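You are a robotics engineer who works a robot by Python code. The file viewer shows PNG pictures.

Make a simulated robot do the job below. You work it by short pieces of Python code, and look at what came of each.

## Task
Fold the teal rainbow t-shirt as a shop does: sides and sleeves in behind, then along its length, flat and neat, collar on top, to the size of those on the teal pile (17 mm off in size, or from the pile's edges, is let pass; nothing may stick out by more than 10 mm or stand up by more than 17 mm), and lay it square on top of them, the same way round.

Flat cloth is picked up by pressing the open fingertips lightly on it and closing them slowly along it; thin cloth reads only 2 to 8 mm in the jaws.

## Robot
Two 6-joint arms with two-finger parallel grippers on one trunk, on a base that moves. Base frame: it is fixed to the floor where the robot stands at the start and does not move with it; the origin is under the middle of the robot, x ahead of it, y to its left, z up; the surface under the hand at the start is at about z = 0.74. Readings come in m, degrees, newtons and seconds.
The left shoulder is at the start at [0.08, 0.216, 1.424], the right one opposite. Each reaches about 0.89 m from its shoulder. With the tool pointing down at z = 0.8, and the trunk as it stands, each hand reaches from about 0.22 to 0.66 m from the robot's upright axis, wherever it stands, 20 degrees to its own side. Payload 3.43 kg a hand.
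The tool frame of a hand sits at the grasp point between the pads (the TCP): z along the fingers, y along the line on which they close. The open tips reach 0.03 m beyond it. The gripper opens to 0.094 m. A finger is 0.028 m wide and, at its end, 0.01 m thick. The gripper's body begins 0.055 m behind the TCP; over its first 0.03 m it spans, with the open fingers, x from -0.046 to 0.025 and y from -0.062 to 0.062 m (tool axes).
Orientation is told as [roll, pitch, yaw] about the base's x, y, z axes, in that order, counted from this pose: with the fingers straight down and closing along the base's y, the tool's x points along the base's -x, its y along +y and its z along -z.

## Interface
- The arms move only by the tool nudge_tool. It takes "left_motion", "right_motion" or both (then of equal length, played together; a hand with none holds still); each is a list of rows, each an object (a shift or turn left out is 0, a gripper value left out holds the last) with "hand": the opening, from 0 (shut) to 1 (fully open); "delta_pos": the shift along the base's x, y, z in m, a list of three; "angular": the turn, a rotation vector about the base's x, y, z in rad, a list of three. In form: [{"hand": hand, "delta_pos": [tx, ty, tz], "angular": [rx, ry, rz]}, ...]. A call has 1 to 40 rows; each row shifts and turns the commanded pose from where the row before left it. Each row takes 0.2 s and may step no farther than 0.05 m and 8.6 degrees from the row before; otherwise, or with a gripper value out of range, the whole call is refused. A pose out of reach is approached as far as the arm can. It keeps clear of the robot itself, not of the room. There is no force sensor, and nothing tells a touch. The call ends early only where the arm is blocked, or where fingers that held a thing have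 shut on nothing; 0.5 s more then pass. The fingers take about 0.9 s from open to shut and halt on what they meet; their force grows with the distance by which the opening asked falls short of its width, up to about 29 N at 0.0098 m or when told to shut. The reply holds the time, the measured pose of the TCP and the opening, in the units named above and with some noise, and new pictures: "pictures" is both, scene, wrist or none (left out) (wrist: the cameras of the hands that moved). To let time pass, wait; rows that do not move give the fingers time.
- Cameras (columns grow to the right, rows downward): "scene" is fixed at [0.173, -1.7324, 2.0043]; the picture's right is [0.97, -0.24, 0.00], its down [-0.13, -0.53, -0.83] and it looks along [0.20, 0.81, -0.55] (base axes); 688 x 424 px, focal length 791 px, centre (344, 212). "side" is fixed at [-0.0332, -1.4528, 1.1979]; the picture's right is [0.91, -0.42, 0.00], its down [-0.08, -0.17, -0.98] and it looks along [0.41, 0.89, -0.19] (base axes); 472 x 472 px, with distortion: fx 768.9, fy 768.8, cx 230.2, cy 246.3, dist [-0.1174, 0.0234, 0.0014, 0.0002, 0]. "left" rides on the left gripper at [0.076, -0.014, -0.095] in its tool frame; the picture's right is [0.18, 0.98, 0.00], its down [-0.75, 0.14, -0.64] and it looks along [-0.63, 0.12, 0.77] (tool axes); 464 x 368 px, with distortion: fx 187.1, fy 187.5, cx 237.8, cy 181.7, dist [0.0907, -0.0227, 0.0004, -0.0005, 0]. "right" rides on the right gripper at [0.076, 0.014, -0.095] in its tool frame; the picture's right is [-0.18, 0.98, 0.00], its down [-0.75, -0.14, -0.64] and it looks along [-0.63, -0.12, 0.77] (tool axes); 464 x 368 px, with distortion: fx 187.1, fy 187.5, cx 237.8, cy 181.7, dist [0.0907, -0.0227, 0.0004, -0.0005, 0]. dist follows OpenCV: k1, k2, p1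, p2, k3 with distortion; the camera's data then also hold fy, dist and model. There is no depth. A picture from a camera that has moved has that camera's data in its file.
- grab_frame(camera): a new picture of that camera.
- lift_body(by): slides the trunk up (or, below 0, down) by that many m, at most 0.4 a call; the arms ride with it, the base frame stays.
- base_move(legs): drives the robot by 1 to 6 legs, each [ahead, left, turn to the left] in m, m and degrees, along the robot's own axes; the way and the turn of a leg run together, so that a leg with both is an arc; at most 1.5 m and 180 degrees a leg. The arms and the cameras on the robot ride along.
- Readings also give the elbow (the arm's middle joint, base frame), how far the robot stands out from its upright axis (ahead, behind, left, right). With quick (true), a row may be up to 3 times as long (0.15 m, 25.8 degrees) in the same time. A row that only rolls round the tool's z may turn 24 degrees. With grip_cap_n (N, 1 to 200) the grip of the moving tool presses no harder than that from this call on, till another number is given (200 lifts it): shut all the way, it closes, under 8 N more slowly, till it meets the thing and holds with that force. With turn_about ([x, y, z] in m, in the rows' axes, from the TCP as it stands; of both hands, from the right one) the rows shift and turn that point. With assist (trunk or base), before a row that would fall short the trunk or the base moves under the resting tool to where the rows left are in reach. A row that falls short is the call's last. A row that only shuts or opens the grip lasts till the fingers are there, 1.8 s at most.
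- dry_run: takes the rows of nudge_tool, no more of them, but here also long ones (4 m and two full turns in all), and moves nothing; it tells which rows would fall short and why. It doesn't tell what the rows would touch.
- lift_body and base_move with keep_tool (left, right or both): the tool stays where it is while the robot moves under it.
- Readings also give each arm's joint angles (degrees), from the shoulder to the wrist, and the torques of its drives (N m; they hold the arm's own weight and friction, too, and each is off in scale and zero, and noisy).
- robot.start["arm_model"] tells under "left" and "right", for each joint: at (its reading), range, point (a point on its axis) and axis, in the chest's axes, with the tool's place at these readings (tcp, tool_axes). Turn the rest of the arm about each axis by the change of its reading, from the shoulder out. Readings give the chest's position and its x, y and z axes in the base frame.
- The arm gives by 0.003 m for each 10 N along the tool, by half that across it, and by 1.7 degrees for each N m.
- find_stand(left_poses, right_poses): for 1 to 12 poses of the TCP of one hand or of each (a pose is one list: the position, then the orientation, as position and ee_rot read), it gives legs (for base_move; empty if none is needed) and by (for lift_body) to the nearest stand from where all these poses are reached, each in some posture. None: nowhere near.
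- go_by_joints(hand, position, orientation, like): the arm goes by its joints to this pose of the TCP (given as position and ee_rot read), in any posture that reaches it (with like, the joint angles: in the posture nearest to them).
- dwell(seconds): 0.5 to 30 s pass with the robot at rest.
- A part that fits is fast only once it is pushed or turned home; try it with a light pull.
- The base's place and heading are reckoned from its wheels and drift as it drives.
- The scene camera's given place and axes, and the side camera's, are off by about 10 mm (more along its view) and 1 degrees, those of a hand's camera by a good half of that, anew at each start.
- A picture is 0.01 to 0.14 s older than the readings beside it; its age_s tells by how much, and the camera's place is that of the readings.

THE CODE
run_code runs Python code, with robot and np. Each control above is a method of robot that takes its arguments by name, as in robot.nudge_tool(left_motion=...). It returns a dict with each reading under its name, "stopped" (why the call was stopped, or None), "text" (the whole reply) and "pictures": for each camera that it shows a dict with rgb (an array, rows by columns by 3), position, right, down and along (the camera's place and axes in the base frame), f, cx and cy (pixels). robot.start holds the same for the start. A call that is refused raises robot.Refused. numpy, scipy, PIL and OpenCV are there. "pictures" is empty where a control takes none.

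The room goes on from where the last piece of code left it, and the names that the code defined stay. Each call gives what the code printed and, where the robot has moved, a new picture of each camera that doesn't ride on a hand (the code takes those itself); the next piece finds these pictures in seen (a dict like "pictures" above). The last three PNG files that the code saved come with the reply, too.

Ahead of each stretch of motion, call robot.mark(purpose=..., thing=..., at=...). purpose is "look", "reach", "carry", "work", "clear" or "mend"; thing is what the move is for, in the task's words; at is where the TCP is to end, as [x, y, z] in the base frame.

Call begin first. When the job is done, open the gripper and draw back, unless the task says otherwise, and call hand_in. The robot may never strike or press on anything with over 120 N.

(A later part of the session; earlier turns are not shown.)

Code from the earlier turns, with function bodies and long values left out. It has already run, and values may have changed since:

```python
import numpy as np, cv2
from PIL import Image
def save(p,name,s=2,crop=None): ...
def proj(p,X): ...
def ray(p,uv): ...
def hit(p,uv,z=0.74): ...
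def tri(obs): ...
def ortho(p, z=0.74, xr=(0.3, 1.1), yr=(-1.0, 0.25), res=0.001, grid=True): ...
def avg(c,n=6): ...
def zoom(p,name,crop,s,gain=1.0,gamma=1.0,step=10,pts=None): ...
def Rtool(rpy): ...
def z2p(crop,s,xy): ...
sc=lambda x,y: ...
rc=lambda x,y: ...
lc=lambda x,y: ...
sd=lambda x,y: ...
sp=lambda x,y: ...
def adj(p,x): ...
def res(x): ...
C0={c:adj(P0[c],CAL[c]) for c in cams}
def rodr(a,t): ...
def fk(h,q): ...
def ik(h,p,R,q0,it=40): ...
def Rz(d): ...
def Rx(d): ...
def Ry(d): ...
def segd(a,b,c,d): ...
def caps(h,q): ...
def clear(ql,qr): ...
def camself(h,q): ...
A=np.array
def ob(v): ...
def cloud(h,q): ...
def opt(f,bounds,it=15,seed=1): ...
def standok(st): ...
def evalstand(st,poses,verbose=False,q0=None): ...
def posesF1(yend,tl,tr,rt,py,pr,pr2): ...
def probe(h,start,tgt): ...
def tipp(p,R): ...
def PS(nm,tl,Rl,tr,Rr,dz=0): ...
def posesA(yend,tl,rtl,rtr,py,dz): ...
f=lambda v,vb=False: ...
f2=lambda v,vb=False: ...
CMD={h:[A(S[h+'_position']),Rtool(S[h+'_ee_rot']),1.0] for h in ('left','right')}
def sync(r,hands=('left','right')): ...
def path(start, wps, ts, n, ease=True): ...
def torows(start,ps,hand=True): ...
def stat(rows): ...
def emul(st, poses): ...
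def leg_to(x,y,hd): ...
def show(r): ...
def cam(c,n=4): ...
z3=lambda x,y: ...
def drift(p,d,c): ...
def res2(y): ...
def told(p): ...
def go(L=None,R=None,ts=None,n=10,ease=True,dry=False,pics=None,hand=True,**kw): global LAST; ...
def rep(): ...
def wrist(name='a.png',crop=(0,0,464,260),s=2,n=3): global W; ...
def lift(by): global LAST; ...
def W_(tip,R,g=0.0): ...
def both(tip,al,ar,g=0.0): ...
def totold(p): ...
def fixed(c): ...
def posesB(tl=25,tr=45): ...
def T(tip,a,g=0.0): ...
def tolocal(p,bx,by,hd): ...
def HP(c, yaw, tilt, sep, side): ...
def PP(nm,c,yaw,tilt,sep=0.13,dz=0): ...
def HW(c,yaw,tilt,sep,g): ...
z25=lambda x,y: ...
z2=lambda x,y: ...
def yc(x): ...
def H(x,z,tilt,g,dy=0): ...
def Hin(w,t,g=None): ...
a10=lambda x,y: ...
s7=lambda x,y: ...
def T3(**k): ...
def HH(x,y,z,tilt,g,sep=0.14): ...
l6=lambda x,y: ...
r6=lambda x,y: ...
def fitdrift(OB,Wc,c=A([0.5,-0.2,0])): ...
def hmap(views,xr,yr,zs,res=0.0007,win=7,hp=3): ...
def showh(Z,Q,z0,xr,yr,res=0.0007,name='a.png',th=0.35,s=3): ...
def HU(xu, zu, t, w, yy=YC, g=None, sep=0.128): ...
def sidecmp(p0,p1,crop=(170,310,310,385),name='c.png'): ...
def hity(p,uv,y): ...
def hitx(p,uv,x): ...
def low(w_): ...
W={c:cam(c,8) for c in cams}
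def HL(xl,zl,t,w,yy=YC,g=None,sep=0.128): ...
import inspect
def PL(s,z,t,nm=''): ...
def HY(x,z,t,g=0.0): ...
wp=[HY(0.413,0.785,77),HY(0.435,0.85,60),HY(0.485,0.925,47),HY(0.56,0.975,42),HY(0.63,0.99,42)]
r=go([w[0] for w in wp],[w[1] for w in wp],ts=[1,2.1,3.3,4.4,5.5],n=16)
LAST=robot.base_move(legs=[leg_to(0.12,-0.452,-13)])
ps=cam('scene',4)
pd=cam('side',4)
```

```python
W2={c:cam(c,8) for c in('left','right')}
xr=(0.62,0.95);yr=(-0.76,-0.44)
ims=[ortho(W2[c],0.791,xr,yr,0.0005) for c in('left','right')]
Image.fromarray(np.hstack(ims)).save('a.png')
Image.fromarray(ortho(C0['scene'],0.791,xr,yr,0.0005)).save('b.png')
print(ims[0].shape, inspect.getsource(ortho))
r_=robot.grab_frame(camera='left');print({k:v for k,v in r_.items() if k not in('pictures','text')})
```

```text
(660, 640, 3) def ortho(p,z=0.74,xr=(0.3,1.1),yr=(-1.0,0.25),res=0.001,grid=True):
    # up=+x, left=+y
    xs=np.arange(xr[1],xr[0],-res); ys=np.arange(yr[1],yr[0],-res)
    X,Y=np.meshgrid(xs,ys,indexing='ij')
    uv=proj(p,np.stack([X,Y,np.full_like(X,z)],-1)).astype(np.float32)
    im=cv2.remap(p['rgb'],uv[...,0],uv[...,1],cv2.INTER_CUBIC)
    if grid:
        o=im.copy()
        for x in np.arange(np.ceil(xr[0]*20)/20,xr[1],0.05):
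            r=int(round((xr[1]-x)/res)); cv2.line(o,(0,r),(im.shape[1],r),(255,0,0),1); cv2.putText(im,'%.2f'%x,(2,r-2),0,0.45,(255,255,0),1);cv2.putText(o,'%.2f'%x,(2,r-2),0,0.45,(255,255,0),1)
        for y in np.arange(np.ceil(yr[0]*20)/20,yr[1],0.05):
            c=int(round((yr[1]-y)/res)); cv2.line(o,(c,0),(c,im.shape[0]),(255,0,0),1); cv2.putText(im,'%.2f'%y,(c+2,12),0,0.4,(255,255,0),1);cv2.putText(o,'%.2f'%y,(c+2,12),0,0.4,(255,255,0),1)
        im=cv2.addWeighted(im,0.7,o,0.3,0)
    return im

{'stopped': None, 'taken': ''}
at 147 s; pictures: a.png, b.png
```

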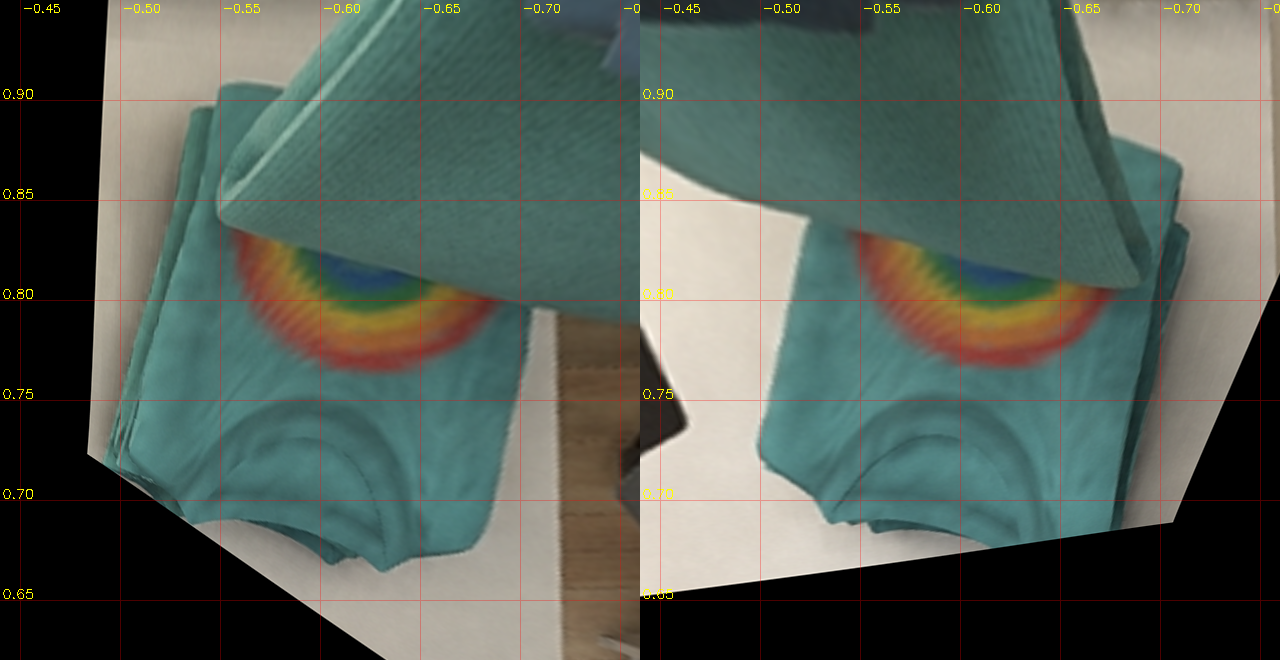

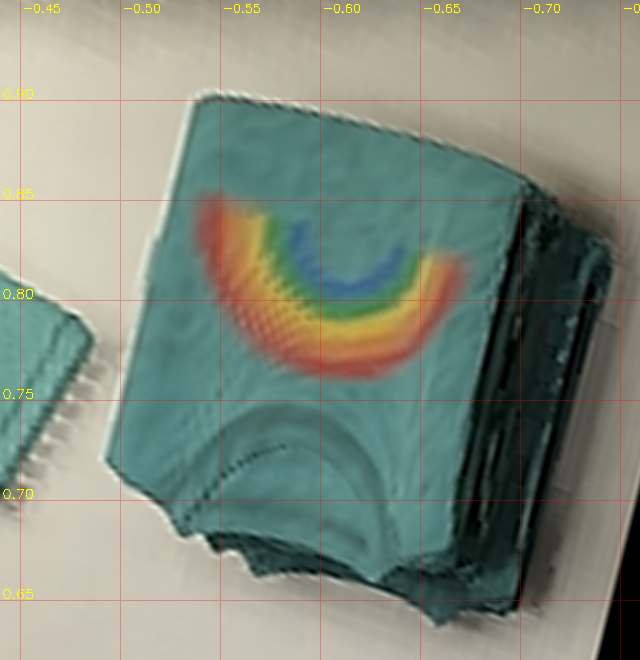

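```python
PY=-12.6
ax=Rz(PY)@A([1,0,0]);ay=Rz(PY)@A([0,1,0])
F=A([0.731,-0.596,0])
def PW(s,z,t,g=0.0,d=0.0,sep=0.128,yaw=None): return HW(F+ax*s+ay*d+A([0,0,z]),PY if yaw is None else yaw,t,sep,g)
wp=[PW(0.125,0.982,42),PW(0.155,0.962,42),PW(0.153,0.940,42),PW(0.125,0.928,43),PW(0.09,0.904,47),PW(0.055,0.872,54),PW(0.026,0.839,64)]
robot.mark(purpose='carry',thing='folded teal rainbow t-shirt',at=[float(v) for v in (wp[-1][0][0]+wp[-1][1][0])/2])
r=go([w[0] for w in wp],[w[1] for w in wp],ts=[1.3,2.4,3.3,4.2,5.1,6.0,7.0],n=26)
if r:
    ps=cam('scene',4)
    wrist('a.png',(0,0,464,368),1.6)
    zoom(ps,'s.png',(400,260,580,424),5,step=20)
```

```text
t 152.9 stopped None {'left_motion': (np.float64(0.017), np.float64(2.4)), 'right_motion': (np.float64(0.017), np.float64(2.4))} {}
  left [ 0.743  -0.5308  0.8534] err mm [-1.   2.5  1.2] deg [-0.1  0.1 -0.2] w 0.0096 q [-22.9, 5.0, 0.0, 92.2, -32.6, -39.9, -53.3] tau [-0.13, 12.08, 0.95, 8.52, -0.45, 0.91, 0.01]
  right [ 0.7153 -0.6568  0.8538] err mm [-0.8  1.4  1.6] deg [ 0.1 -0.1 -0.1] w 0.0096 q [-22.8, 5.0, 0.0, 92.2, -33.0, -39.8, -53.0] tau [-0.61, 8.4, 1.38, 6.14, -0.44, 1.22, -0.24]
  chest [0.1223, -0.457, 1.2981]
at 153 s; pictures: scene, side, a.png, s.png
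```

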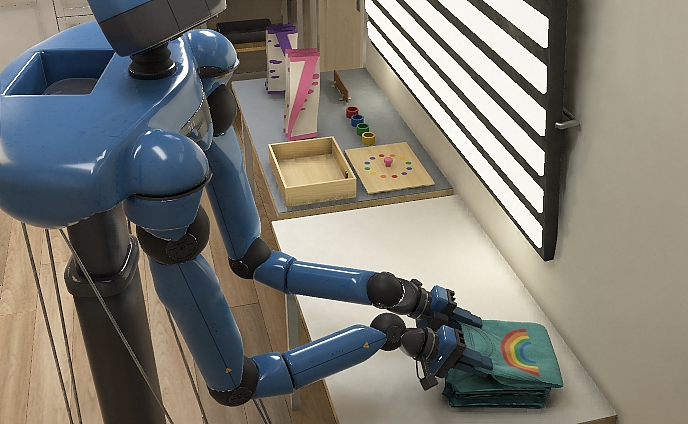

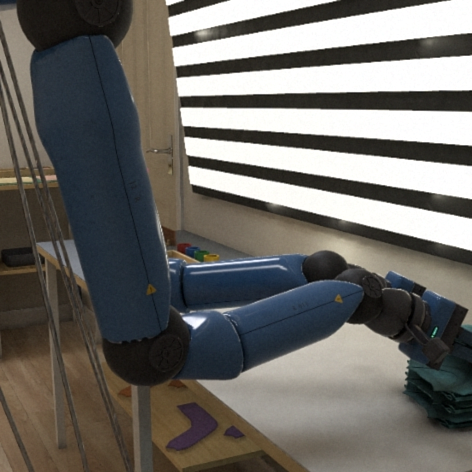

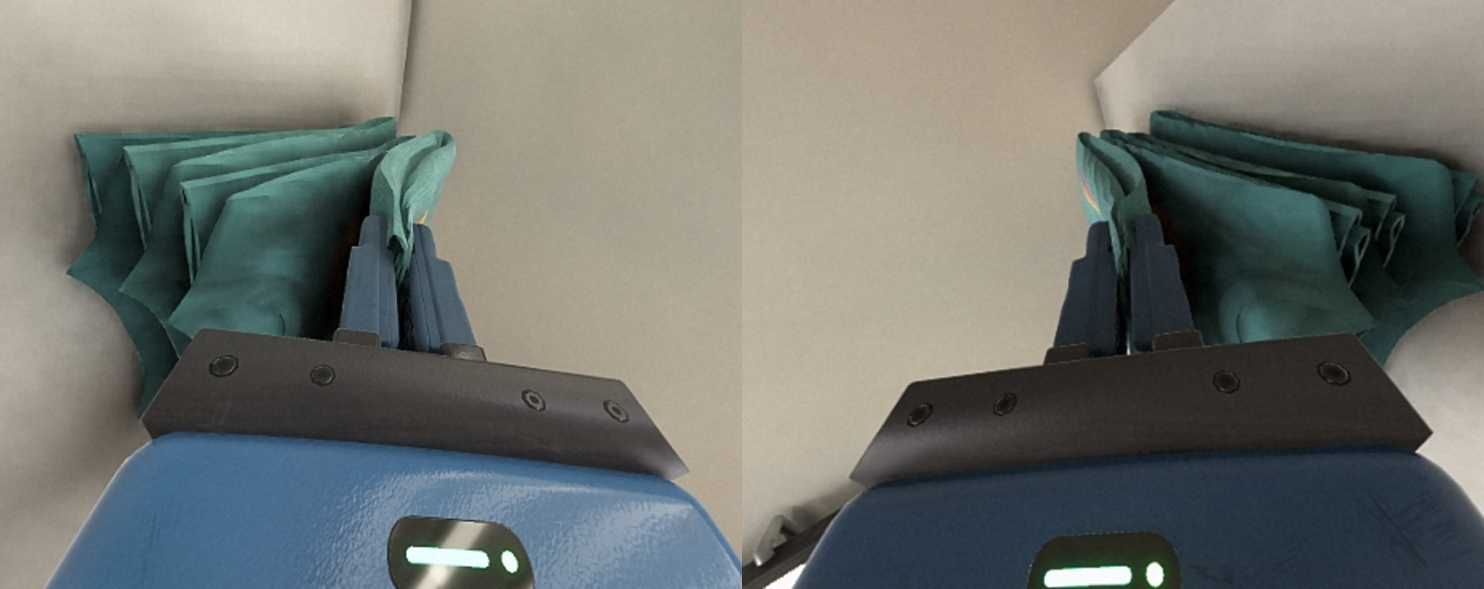

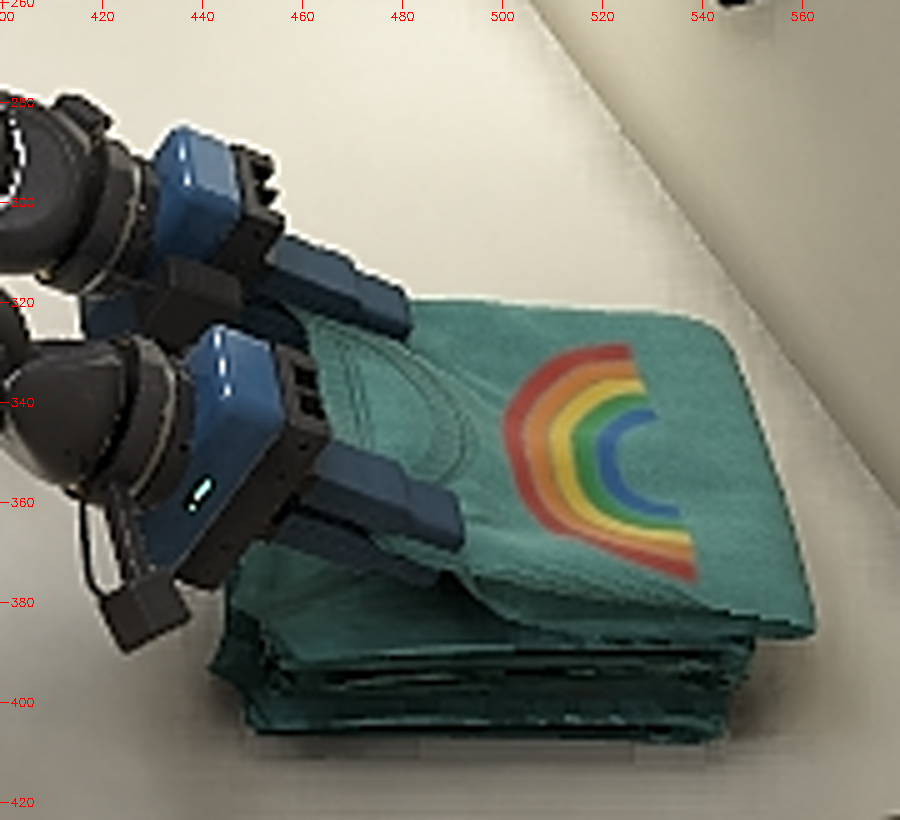

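```python
W3={c:cam(c,8) for c in('left','right')}
zoom(W3['left'],'a.png',(100,55,300,205),6,gamma=0.75)
zoom(W3['right'],'b.png',(190,55,420,205),6,gamma=0.75)
def sd_(X): X=A(X);return np.round([(X-F)@ax,(X-F)@ay,X[2]],4)
print(sd_(W3['left']['position']),sd_(W3['right']['position']))
```

```text
[-0.098   0.1407  0.8786] [-0.0923 -0.1386  0.8837]
at 153 s; pictures: a.png, b.png
```

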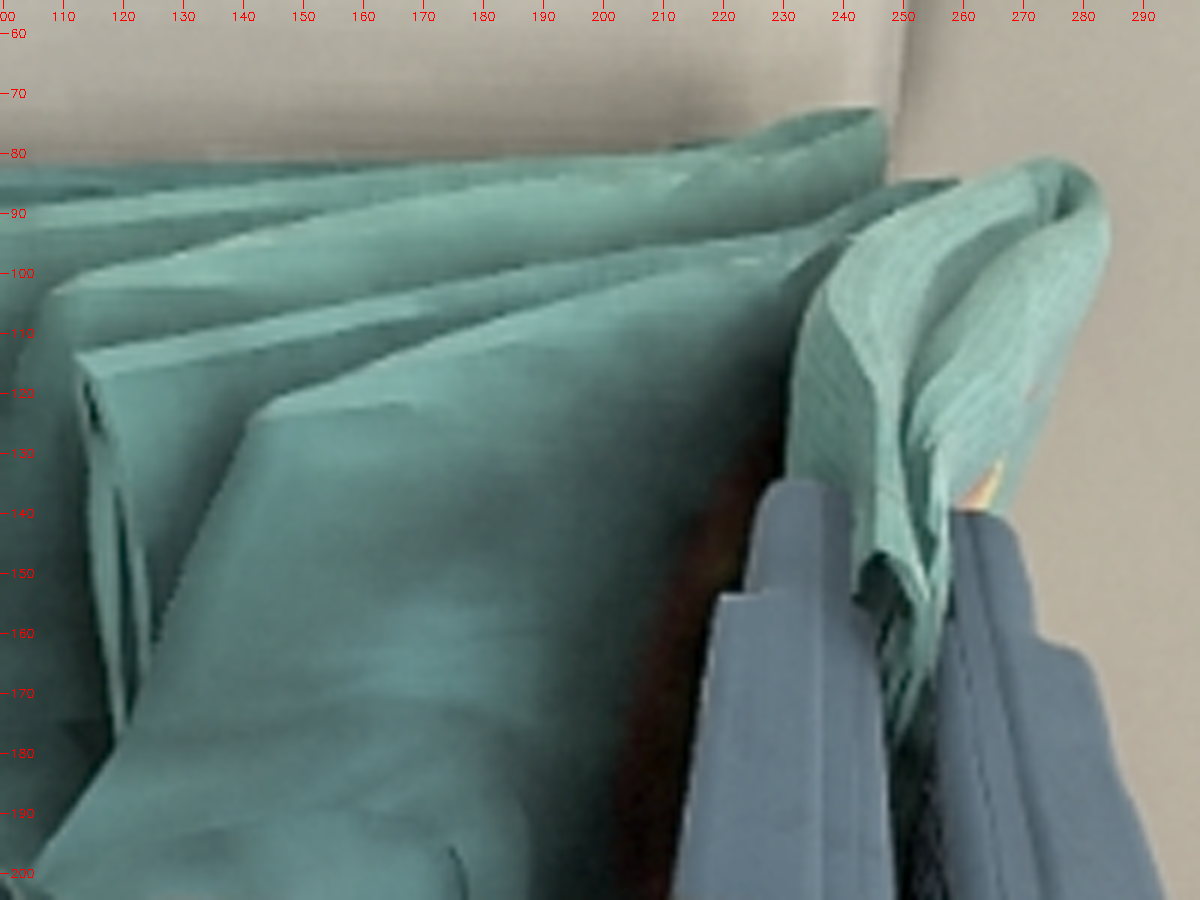

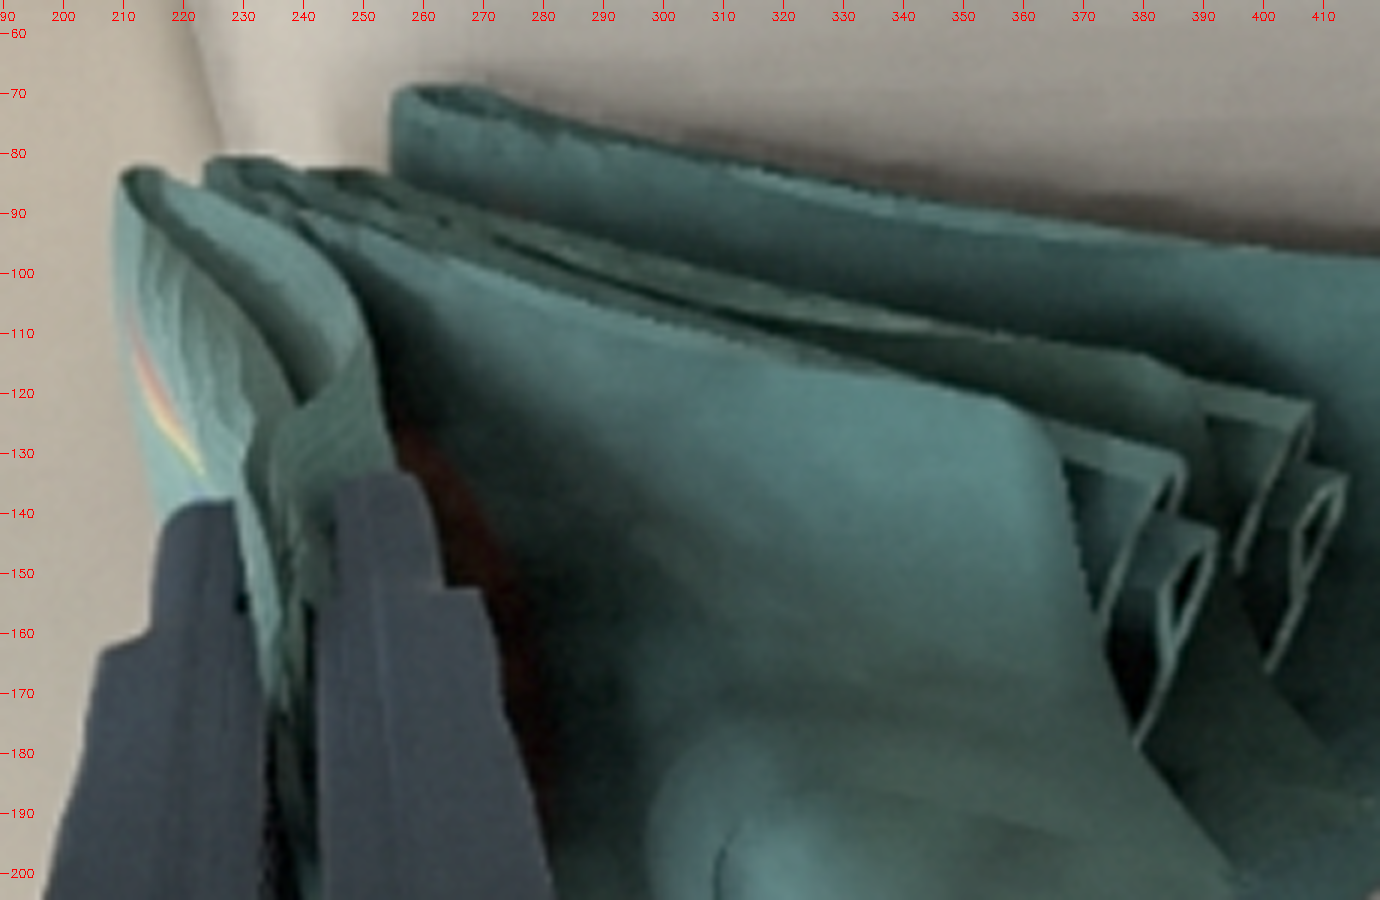

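```python
def hits(p,uv,s):
    d=ray(p,A(uv,float));o=p['position'];t=(s-(o-F)@ax)/(d@ax);return sd_(o+t*d)
def hitd(p,uv,dd):
    d=ray(p,A(uv,float));o=p['position'];t=(dd-(o-F)@ay)/(d@ay);return sd_(o+t*d)
Lc,Rc=W3['left'],W3['right']
print('packet far L',hits(Lc,(276,81),0.180),'far R',hits(Rc,(213,82.5),0.180))
print('pile top far L',hits(Lc,(257,84.5),0.158),'far R',hits(Rc,(226,81),0.158))
print('pile 2nd far L',hits(Lc,(245,72.5),0.158),'R',hits(Rc,(250,82.5),0.158),'3rd R',hits(Rc,(258,69),0.158))
print('pile shoulder L',sd_(hit(Lc,A([141,124.]),0.791)),'R',sd_(hit(Rc,A([358,121.]),0.791)))
print('pile hem L',sd_(hit(Lc,A([112,113.5]),0.783)),'R',sd_(hit(Rc,A([387,131.]),0.785)))
# triangulate with the earlier views
def pp(c,X): return proj(W2[c],A(X))
print('sh L tri',sd_(tri([(Lc,A([141,124.])),(W2['right'],pp('right',[0.720,-0.501,0.791]))])[0]))
print('sh R tri',sd_(tri([(Rc,A([358,121.])),(W2['left'],pp('left',[0.676,-0.677,0.791]))])[0]))
print('tip L tri',sd_(tri([(Lc,A([104.5,200.5])),(W2['right'],pp('right',[0.688,-0.535,0.791]))])[0]))
print('tip R tri',sd_(tri([(Rc,A([(1379-742)/1.6-0.2,330/1.6-0.2])),(W2['left'],pp('left',[0.664,-0.632,0.791]))])[0]))
print('packet hem corner L',hitd(Lc,(243,147),0.088))
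```

```text
packet far L [0.18   0.0895 0.8095] far R [ 0.18   -0.0807  0.8021]
pile top far L [0.158  0.0838 0.7921] far R [ 0.158  -0.0826  0.7917]
pile 2nd far L [0.158  0.0924 0.7729] R [ 0.158  -0.072   0.7588] 3rd R [ 0.158  -0.0838  0.745 ]
pile shoulder L [-0.0242  0.0862  0.791 ] R [-0.0265 -0.0852  0.791 ]
pile hem L [-0.0335  0.0916  0.783 ] R [-0.0382 -0.0811  0.785 ]
sh L tri [-0.0299  0.0884  0.7952]
sh R tri [-0.0337 -0.0881  0.7971]
tip L tri [-0.0553  0.0501  0.7911]
tip R tri [-0.0582 -0.0487  0.7922]
packet hem corner L [-0.0067  0.088   0.8478]
at 153 s; pictures: none, as the robot has not moved
```

```python
wp=[PW(0.011,0.821,70,d=-0.0015),PW(0.001,0.811,75,d=-0.003)]
robot.mark(purpose='carry',thing='folded teal rainbow t-shirt',at=[float(v) for v in (wp[-1][0][0]+wp[-1][1][0])/2])
r=go([w[0] for w in wp],[w[1] for w in wp],ts=[1,2],n=8)
if r:
    ps=cam('scene',6)
    W4={c:cam(c,6) for c in('left','right')}
    zoom(W4['left'],'a.png',(100,55,320,205),5,gamma=0.75)
    zoom(W4['right'],'b.png',(170,55,390,205),5,gamma=0.75)
    zoom(ps,'s.png',(400,290,580,424),6,step=10,gamma=0.8)
```

```text
t 154.9 stopped None {'left_motion': (np.float64(0.008), np.float64(1.8)), 'right_motion': (np.float64(0.008), np.float64(1.8))} {}
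  left [ 0.7171 -0.529   0.8212] err mm [0.1 1.4 2.4] deg [-0.2 -0.3 -0.1] w 0.0096 q [-26.1, 0.6, 0.0, 84.7, -66.6, -27.5, -18.7] tau [-0.86, 7.03, 0.73, 6.4, -0.08, 0.42, 0.13]
  right [ 0.6891 -0.6536  0.8211] err mm [0.  1.7 2.3] deg [-0.1 -0.2 -0.3] w 0.0096 q [-25.0, 0.1, 0.0, 85.3, -65.7, -26.9, -20.0] tau [-0.97, 5.73, 1.24, 4.94, -0.42, 0.46, -0.28]
  chest [0.122, -0.4568, 1.2981]
at 155 s; pictures: scene, side, a.png, b.png, s.png
```

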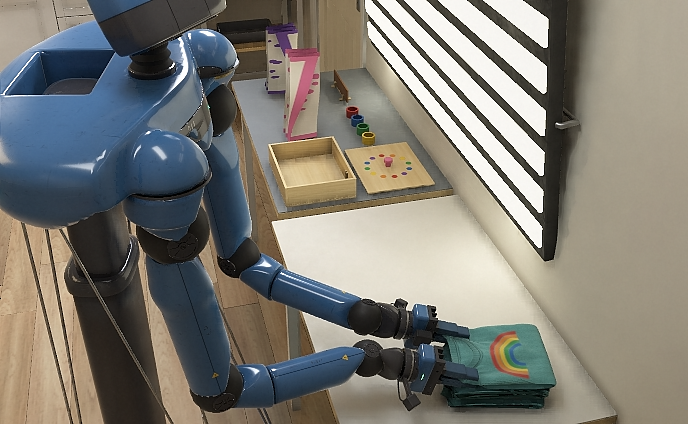

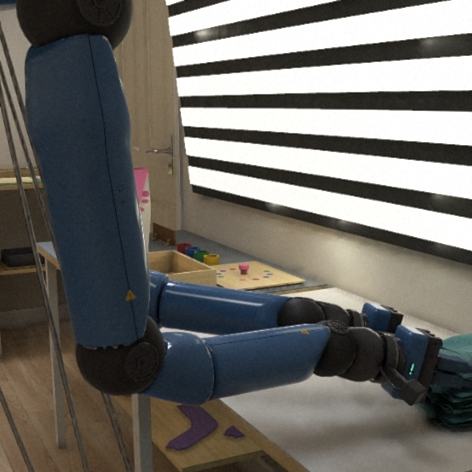

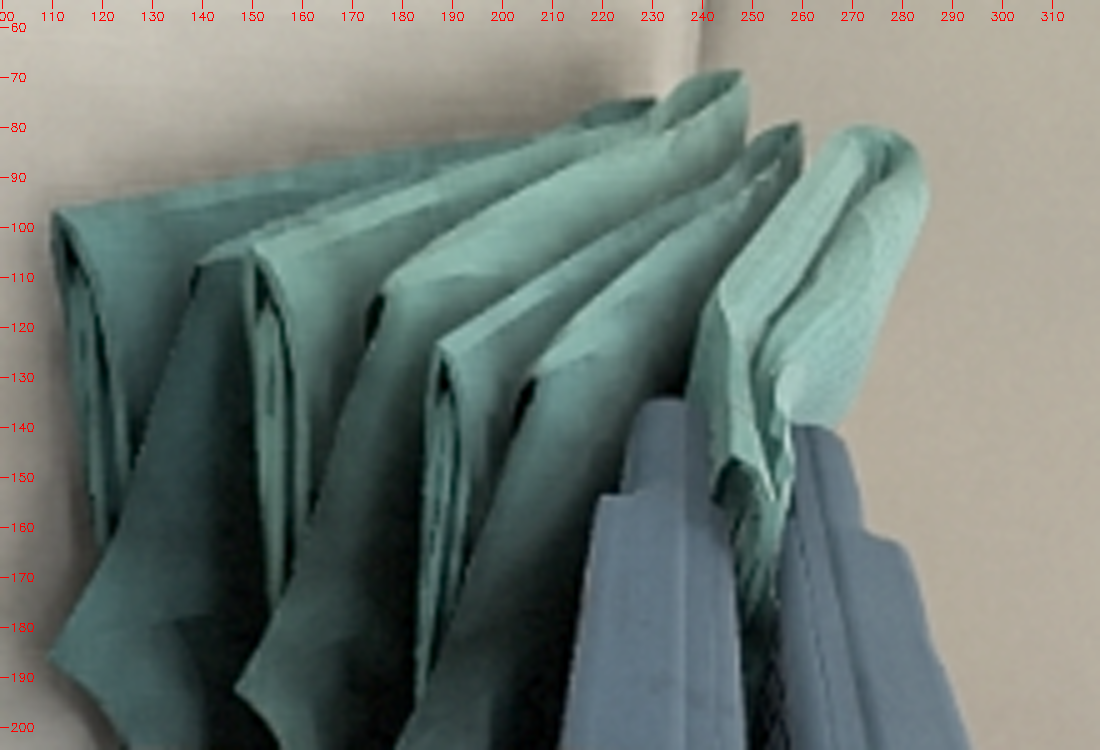

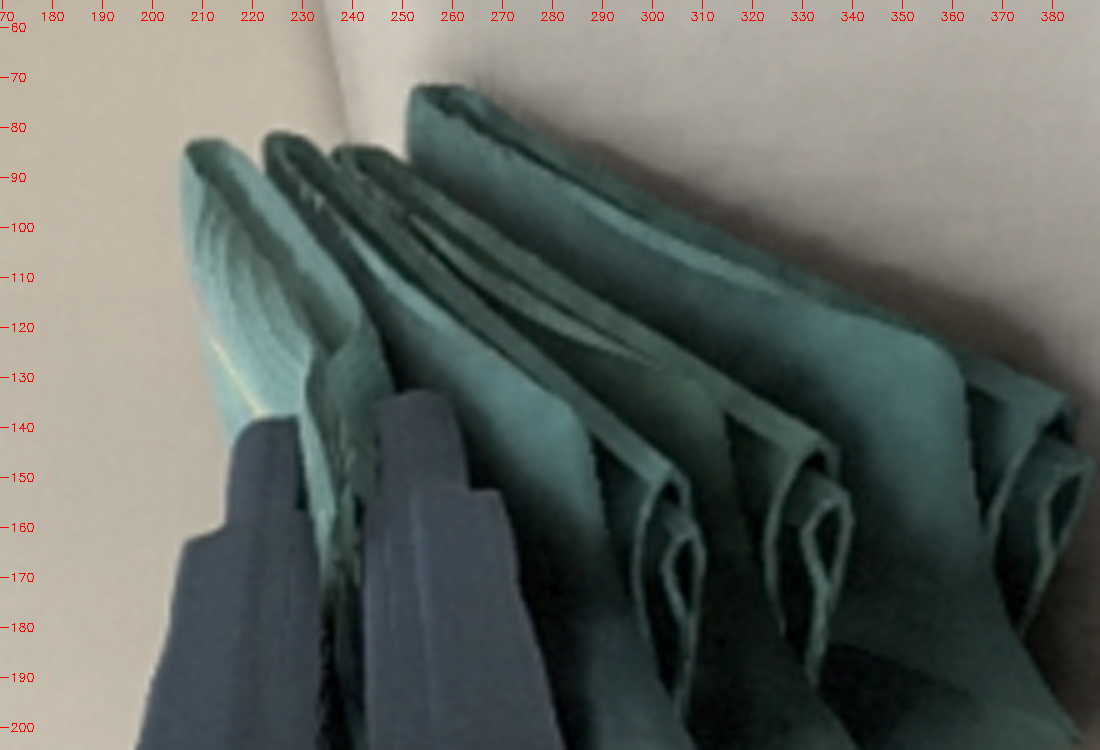

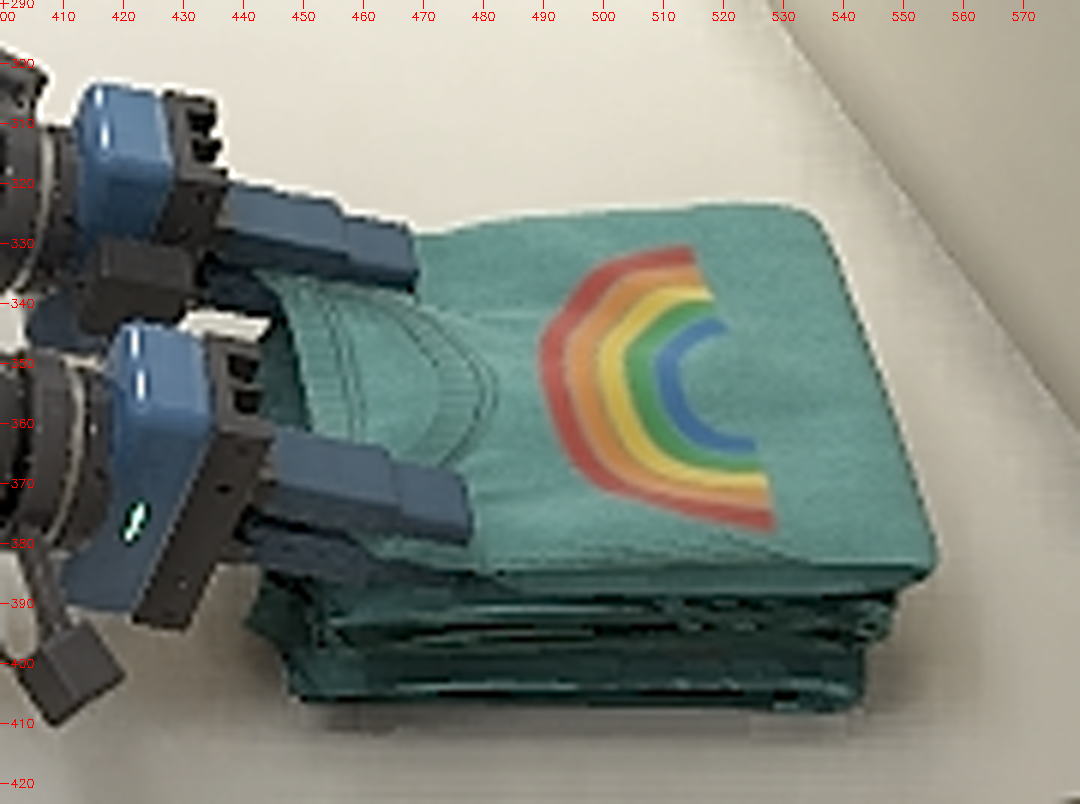

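```python
Lc,Rc=W4['left'],W4['right']
print('packet far L',hits(Lc,(273,79.5),0.162),'far R',hits(Rc,(209,82.5),0.162))
print('pile top far L',hits(Lc,(258,79),0.158),'far R',hits(Rc,(225,81),0.158))
print('pile 2nd far L',hits(Lc,(246,68.5),0.158),'R',hits(Rc,(240,83.5),0.158),'3rd L',hits(Lc,(229,74),0.158),'R',hits(Rc,(255,71.5),0.158))
print('pile shoulder L',sd_(tri([(Lc,A([205.5,129.])),(W3['left'],A([141,124.]))])[0]),'R',sd_(tri([(Rc,A([283,135.])),(W3['right'],A([358,121.]))])[0]))
print('pile hem L',sd_(tri([(Lc,A([187,123.])),(W3['left'],A([112,113.5]))])[0]),'R',sd_(tri([(Rc,A([306,150.])),(W3['right'],A([387,131.]))])[0]))
a=cv2.resize(C0['scene']['rgb'][310:420,430:570],None,fx=8,fy=8,interpolation=cv2.INTER_CUBIC)
b=cv2.resize(ps['rgb'][310:420,430:570],None,fx=8,fy=8,interpolation=cv2.INTER_CUBIC)
im=(255*(np.vstack([a[300:],b[300:]])/255)**0.6).astype(np.uint8)
for x in range(0,im.shape[1],80): cv2.line(im,(x,0),(x,im.shape[0]),(255,0,0),1)
Image.fromarray(im).save('a.png')
for uv,z in(((555.5,383),0.803),((550.5,388.5),0.787),((536,326),0.81),((535,335),0.79)):
    print(uv,sd_(hit(ps,A(uv,float),z)+A([0.004,-0.008,0])))
```

```text
packet far L [0.162  0.0865 0.8097] far R [ 0.162  -0.0849  0.8106]
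pile top far L [0.158  0.0834 0.7904] far R [ 0.158  -0.0826  0.7896]
pile 2nd far L [0.158  0.0913 0.7718] R [ 0.158  -0.075   0.7698] 3rd L [0.158 0.08  0.75 ] R [ 0.158  -0.0839  0.7469]
pile shoulder L [-0.0222  0.0841  0.7886] R [-0.0262 -0.0852  0.7906]
pile hem L [-0.0325  0.0899  0.7814] R [-0.0365 -0.0782  0.7813]
(555.5, 383) [ 0.1672 -0.077   0.803 ]
(550.5, 388.5) [ 0.1591 -0.0769  0.787 ]
(536, 326) [0.1635 0.0917 0.81  ]
(535, 335) [0.1622 0.084  0.79  ]
at 155 s; pictures: a.png
```

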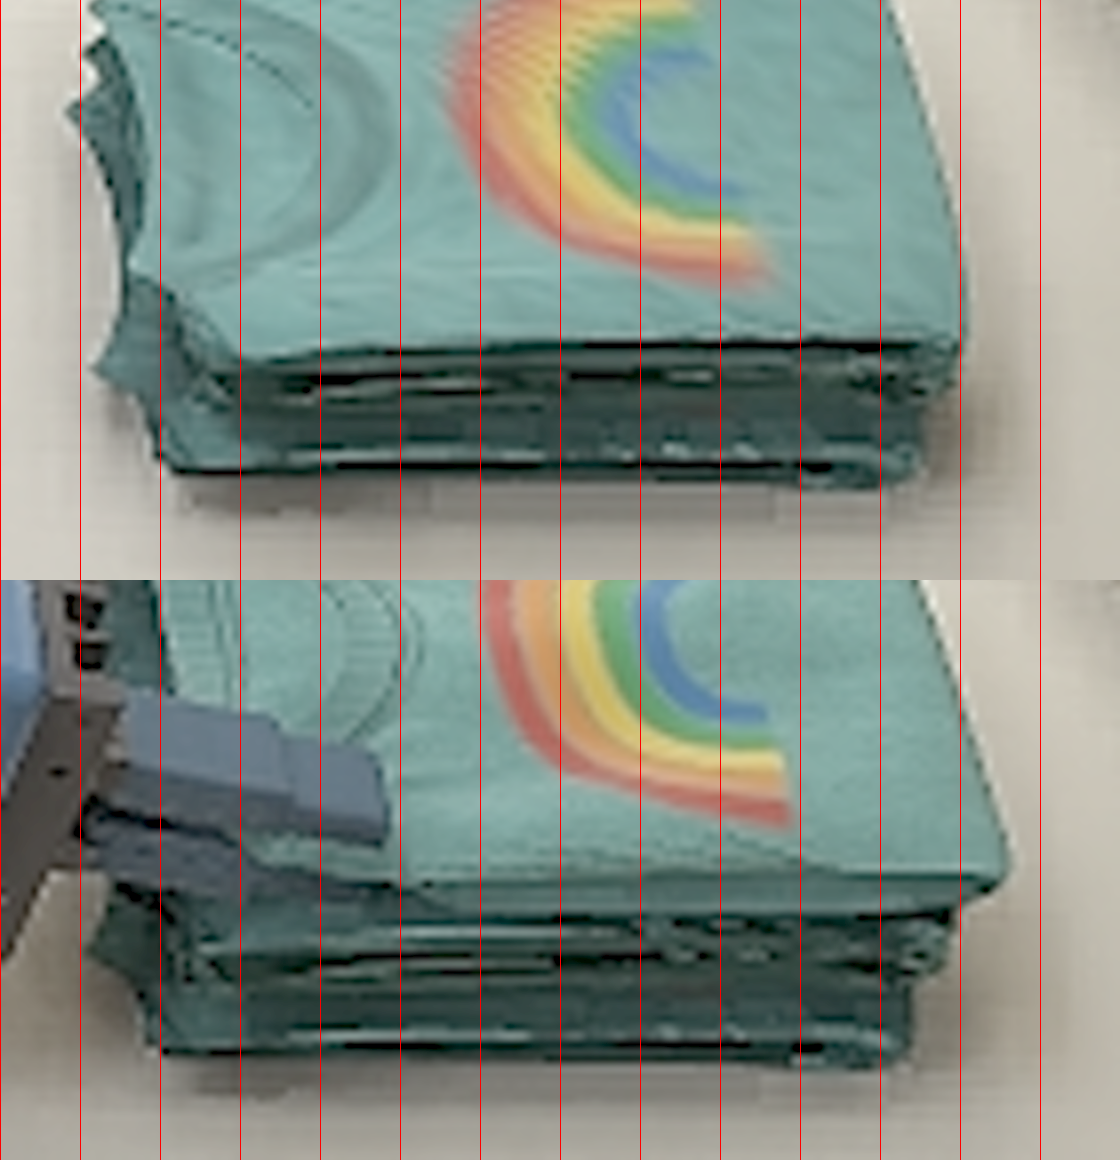

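```python
def reg(a,b,box):
    x0,y0,x1,y1=box
    ga=a['rgb'].astype(np.float32).mean(2);gb=b['rgb'].astype(np.float32).mean(2)
    wm=np.eye(2,3,dtype=np.float32);wm[0,2]=x0;wm[1,2]=y0
    cc,wm=cv2.findTransformECC(ga[y0:y1,x0:x1].copy(),gb,wm,cv2.MOTION_TRANSLATION,(3,100,1e-5),None,1)
    return round(cc,3),np.round(wm[:,2]-[x0,y0],2)
for nm,box in dict(window=(520,200,580,270),corner=(590,400,630,423),pileL=(440,400,470,412),pileR=(520,399,555,414),toy=(350,100,440,190)).items():
    print(nm,reg(C0['scene'],ps,box))
pd=cam('side',6)
print('side pile',reg(C0['side'],pd,(435,412,470,435)),'side window',reg(C0['side'],pd,(300,170,450,260)))
```

```text
window (0.998, array([0.02, 0.01]))
corner (0.999, array([-0.03, -0.03]))
pileL (0.895, array([-1.22,  0.03]))
pileR (0.978, array([-1.18,  0.11]))
toy (0.891, array([0.02, 0.  ]))
side pile (0.908, array([-2.53,  0.24])) side window (1.0, array([-0.03, -0.  ]))
at 155 s; pictures: none, as the robot has not moved
```

```python
OFF=A([0.004,-0.008,0])
def edge(p,rows,x0,x1):
    out=[]
    for v in rows:
        r=p['rgb'][v,x0:x1,0].astype(float)
        lo=r.min();hi=r[-3:].mean();th=(lo+hi)/2
        i=np.where(r<th)[0].max();out.append((x0+i+(th-r[i])/(r[i+1]-r[i]),v))
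    return out
print('pile far edge (start)',[tuple(sd_(hit(C0['scene'],A(uv,float),0.787)+OFF)[:2]) for uv in edge(C0['scene'],range(338,390,7),525,565)])
for z in (0.808,):
  print('packet far edge',[tuple(sd_(hit(ps,A(uv,float),z)+OFF)[:2]) for uv in edge(ps,range(329,385,6),525,570)])
print('packet neck',[sd_(hit(ps,A(uv,float),z)+OFF) for uv,z in(((450.3,356),0.826),((443,335.5),0.83))])
print('pile neck',[sd_(hit(C0['scene'],A(uv,float),z)+OFF) for uv,z in(((447.8,367),0.789),((441,347.5),0.79),((445.7,381.5),0.79))])
zoom(ps,'s.png',(425,320,490,400),12,step=10,gamma=0.8)
print(Lc['rgb'].shape)
zoom(Lc,'a.png',(200,110,300,230),8,gamma=0.7);zoom(Rc,'b.png',(200,110,300,230),8,gamma=0.7)
```

```text
pile far edge (start) [(np.float64(0.1637), np.float64(0.077)), (np.float64(0.1656), np.float64(0.0541)), (np.float64(0.1667), np.float64(0.0318)), (np.float64(0.1665), np.float64(0.01)), (np.float64(0.1664), np.float64(-0.0114)), (np.float64(0.1653), np.float64(-0.0323)), (np.float64(0.1643), np.float64(-0.0528)), (np.float64(0.1603), np.float64(-0.0728))]
packet far edge [(np.float64(0.1653), np.float64(0.0839)), (np.float64(0.1655), np.float64(0.0641)), (np.float64(0.1666), np.float64(0.0446)), (np.float64(0.167), np.float64(0.0255)), (np.float64(0.1675), np.float64(0.0068)), (np.float64(0.1677), np.float64(-0.0116)), (np.float64(0.1679), np.float64(-0.0296)), (np.float64(0.1677), np.float64(-0.0474)), (np.float64(0.1677), np.float64(-0.0648)), (np.float64(0.1659), np.float64(-0.0819))]
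packet neck [array([-0.0454, -0.0162,  0.826 ]), array([-0.0537,  0.0434,  0.83  ])]
pile neck [array([-0.0478, -0.0112,  0.789 ]), array([-0.0551,  0.0483,  0.79  ]), array([-0.058 , -0.0547,  0.79  ])]
(368, 464, 3)
at 155 s; pictures: s.png, a.png, b.png
```

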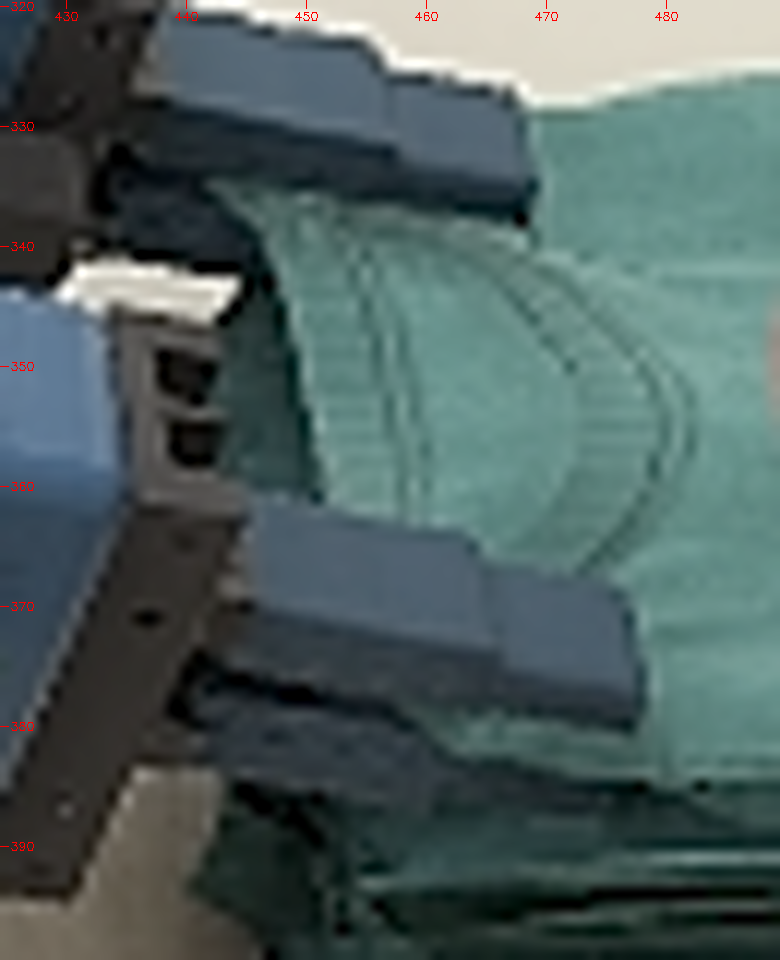

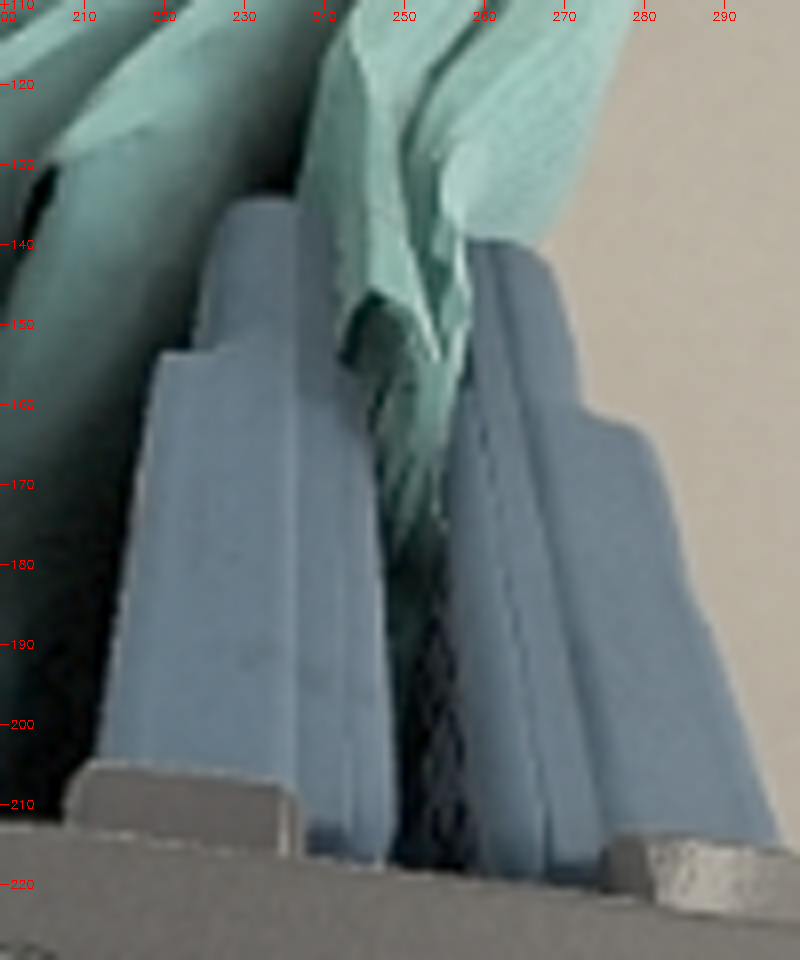

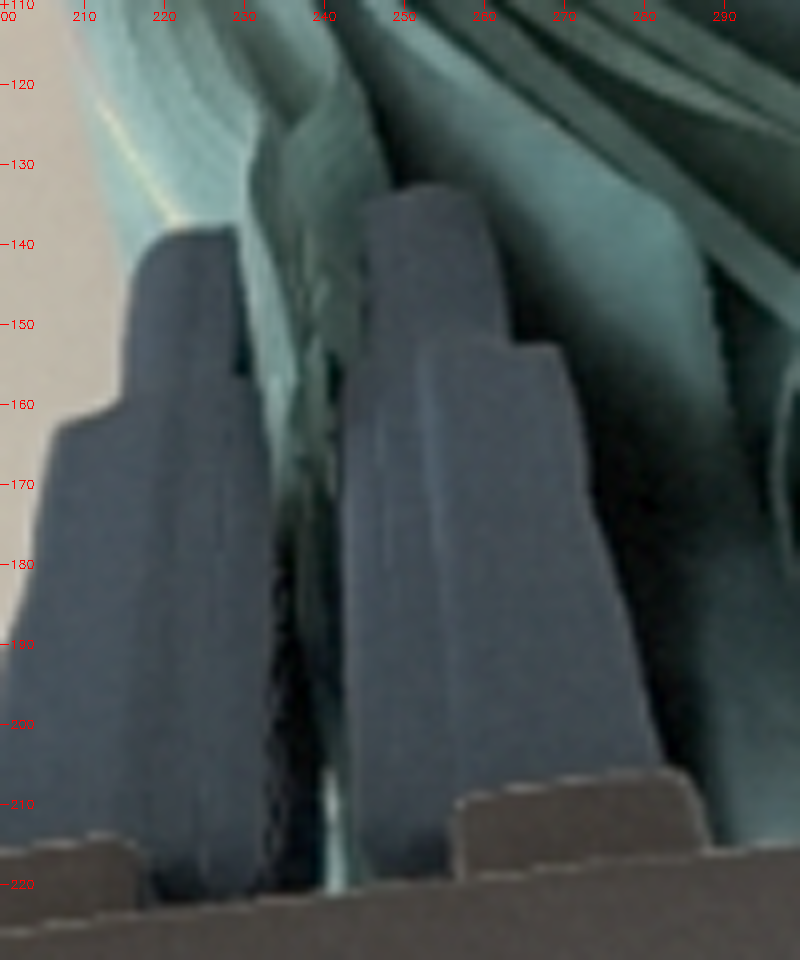

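```python
def PLo(sl,zl,t,w,d=-0.003,sep=0.128):
    # pose from the tip of the lower pad
    c=np.cos(np.radians(t));s_=np.sin(np.radians(t))
    return PW(sl+w/2*c,zl+w/2*s_,t,w/0.094,d,sep)
sl0=0.001-0.0048*np.cos(np.radians(75));zl0=0.811-0.0048*np.sin(np.radians(75))
wp=[PLo(sl0,zl0+0.003,74,0.029),PLo(sl0,zl0+0.003,73.5,0.029),PLo(sl0-0.016,zl0+0.003,72,0.029)]
robot.mark(purpose='clear',thing='folded teal rainbow t-shirt',at=[float(v) for v in (wp[-1][0][0]+wp[-1][1][0])/2])
r=go([w[0] for w in wp],[w[1] for w in wp],ts=[4,6,10],n=10,ease=False)
if r:
    ps5=cam('scene',6)
    W5={c:cam(c,6) for c in('left','right')}
    zoom(W5['left'],'a.png',(100,55,320,205),5,gamma=0.75)
    zoom(W5['right'],'b.png',(170,55,390,205),5,gamma=0.75)
    zoom(ps5,'s.png',(400,290,580,424),6,step=10,gamma=0.8)
    print('pile',reg(ps,ps5,(520,399,555,414)),'rainbow',reg(ps,ps5,(495,335,530,378)))
```

```text
t 158.0 stopped None {'left_motion': (np.float64(0.006), np.float64(0.4)), 'right_motion': (np.float64(0.006), np.float64(0.4))} {}
  left [ 0.7044 -0.5254  0.834 ] err mm [-0.6  2.3  1.6] deg [-0.2 -0.3 -0.1] w 0.0286 q [-26.6, -1.5, 0.0, 91.3, -54.8, -31.4, -30.8] tau [-0.58, 8.56, 0.6, 7.97, -0.29, 0.26, -0.07]
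  right [ 0.6766 -0.65    0.8337] err mm [-0.5  2.6  1.3] deg [-0.1 -0.2 -0.2] w 0.0286 q [-25.8, -1.9, 0.0, 91.6, -54.2, -31.0, -31.7] tau [-0.79, 7.03, 1.21, 5.97, -0.49, 0.81, -0.26]
  chest [0.122, -0.4569, 1.2981]
pile (0.963, array([-3.74, -1.49])) rainbow (0.934, array([-3.83, -1.56]))
at 158 s; pictures: scene, side, a.png, b.png, s.png
```

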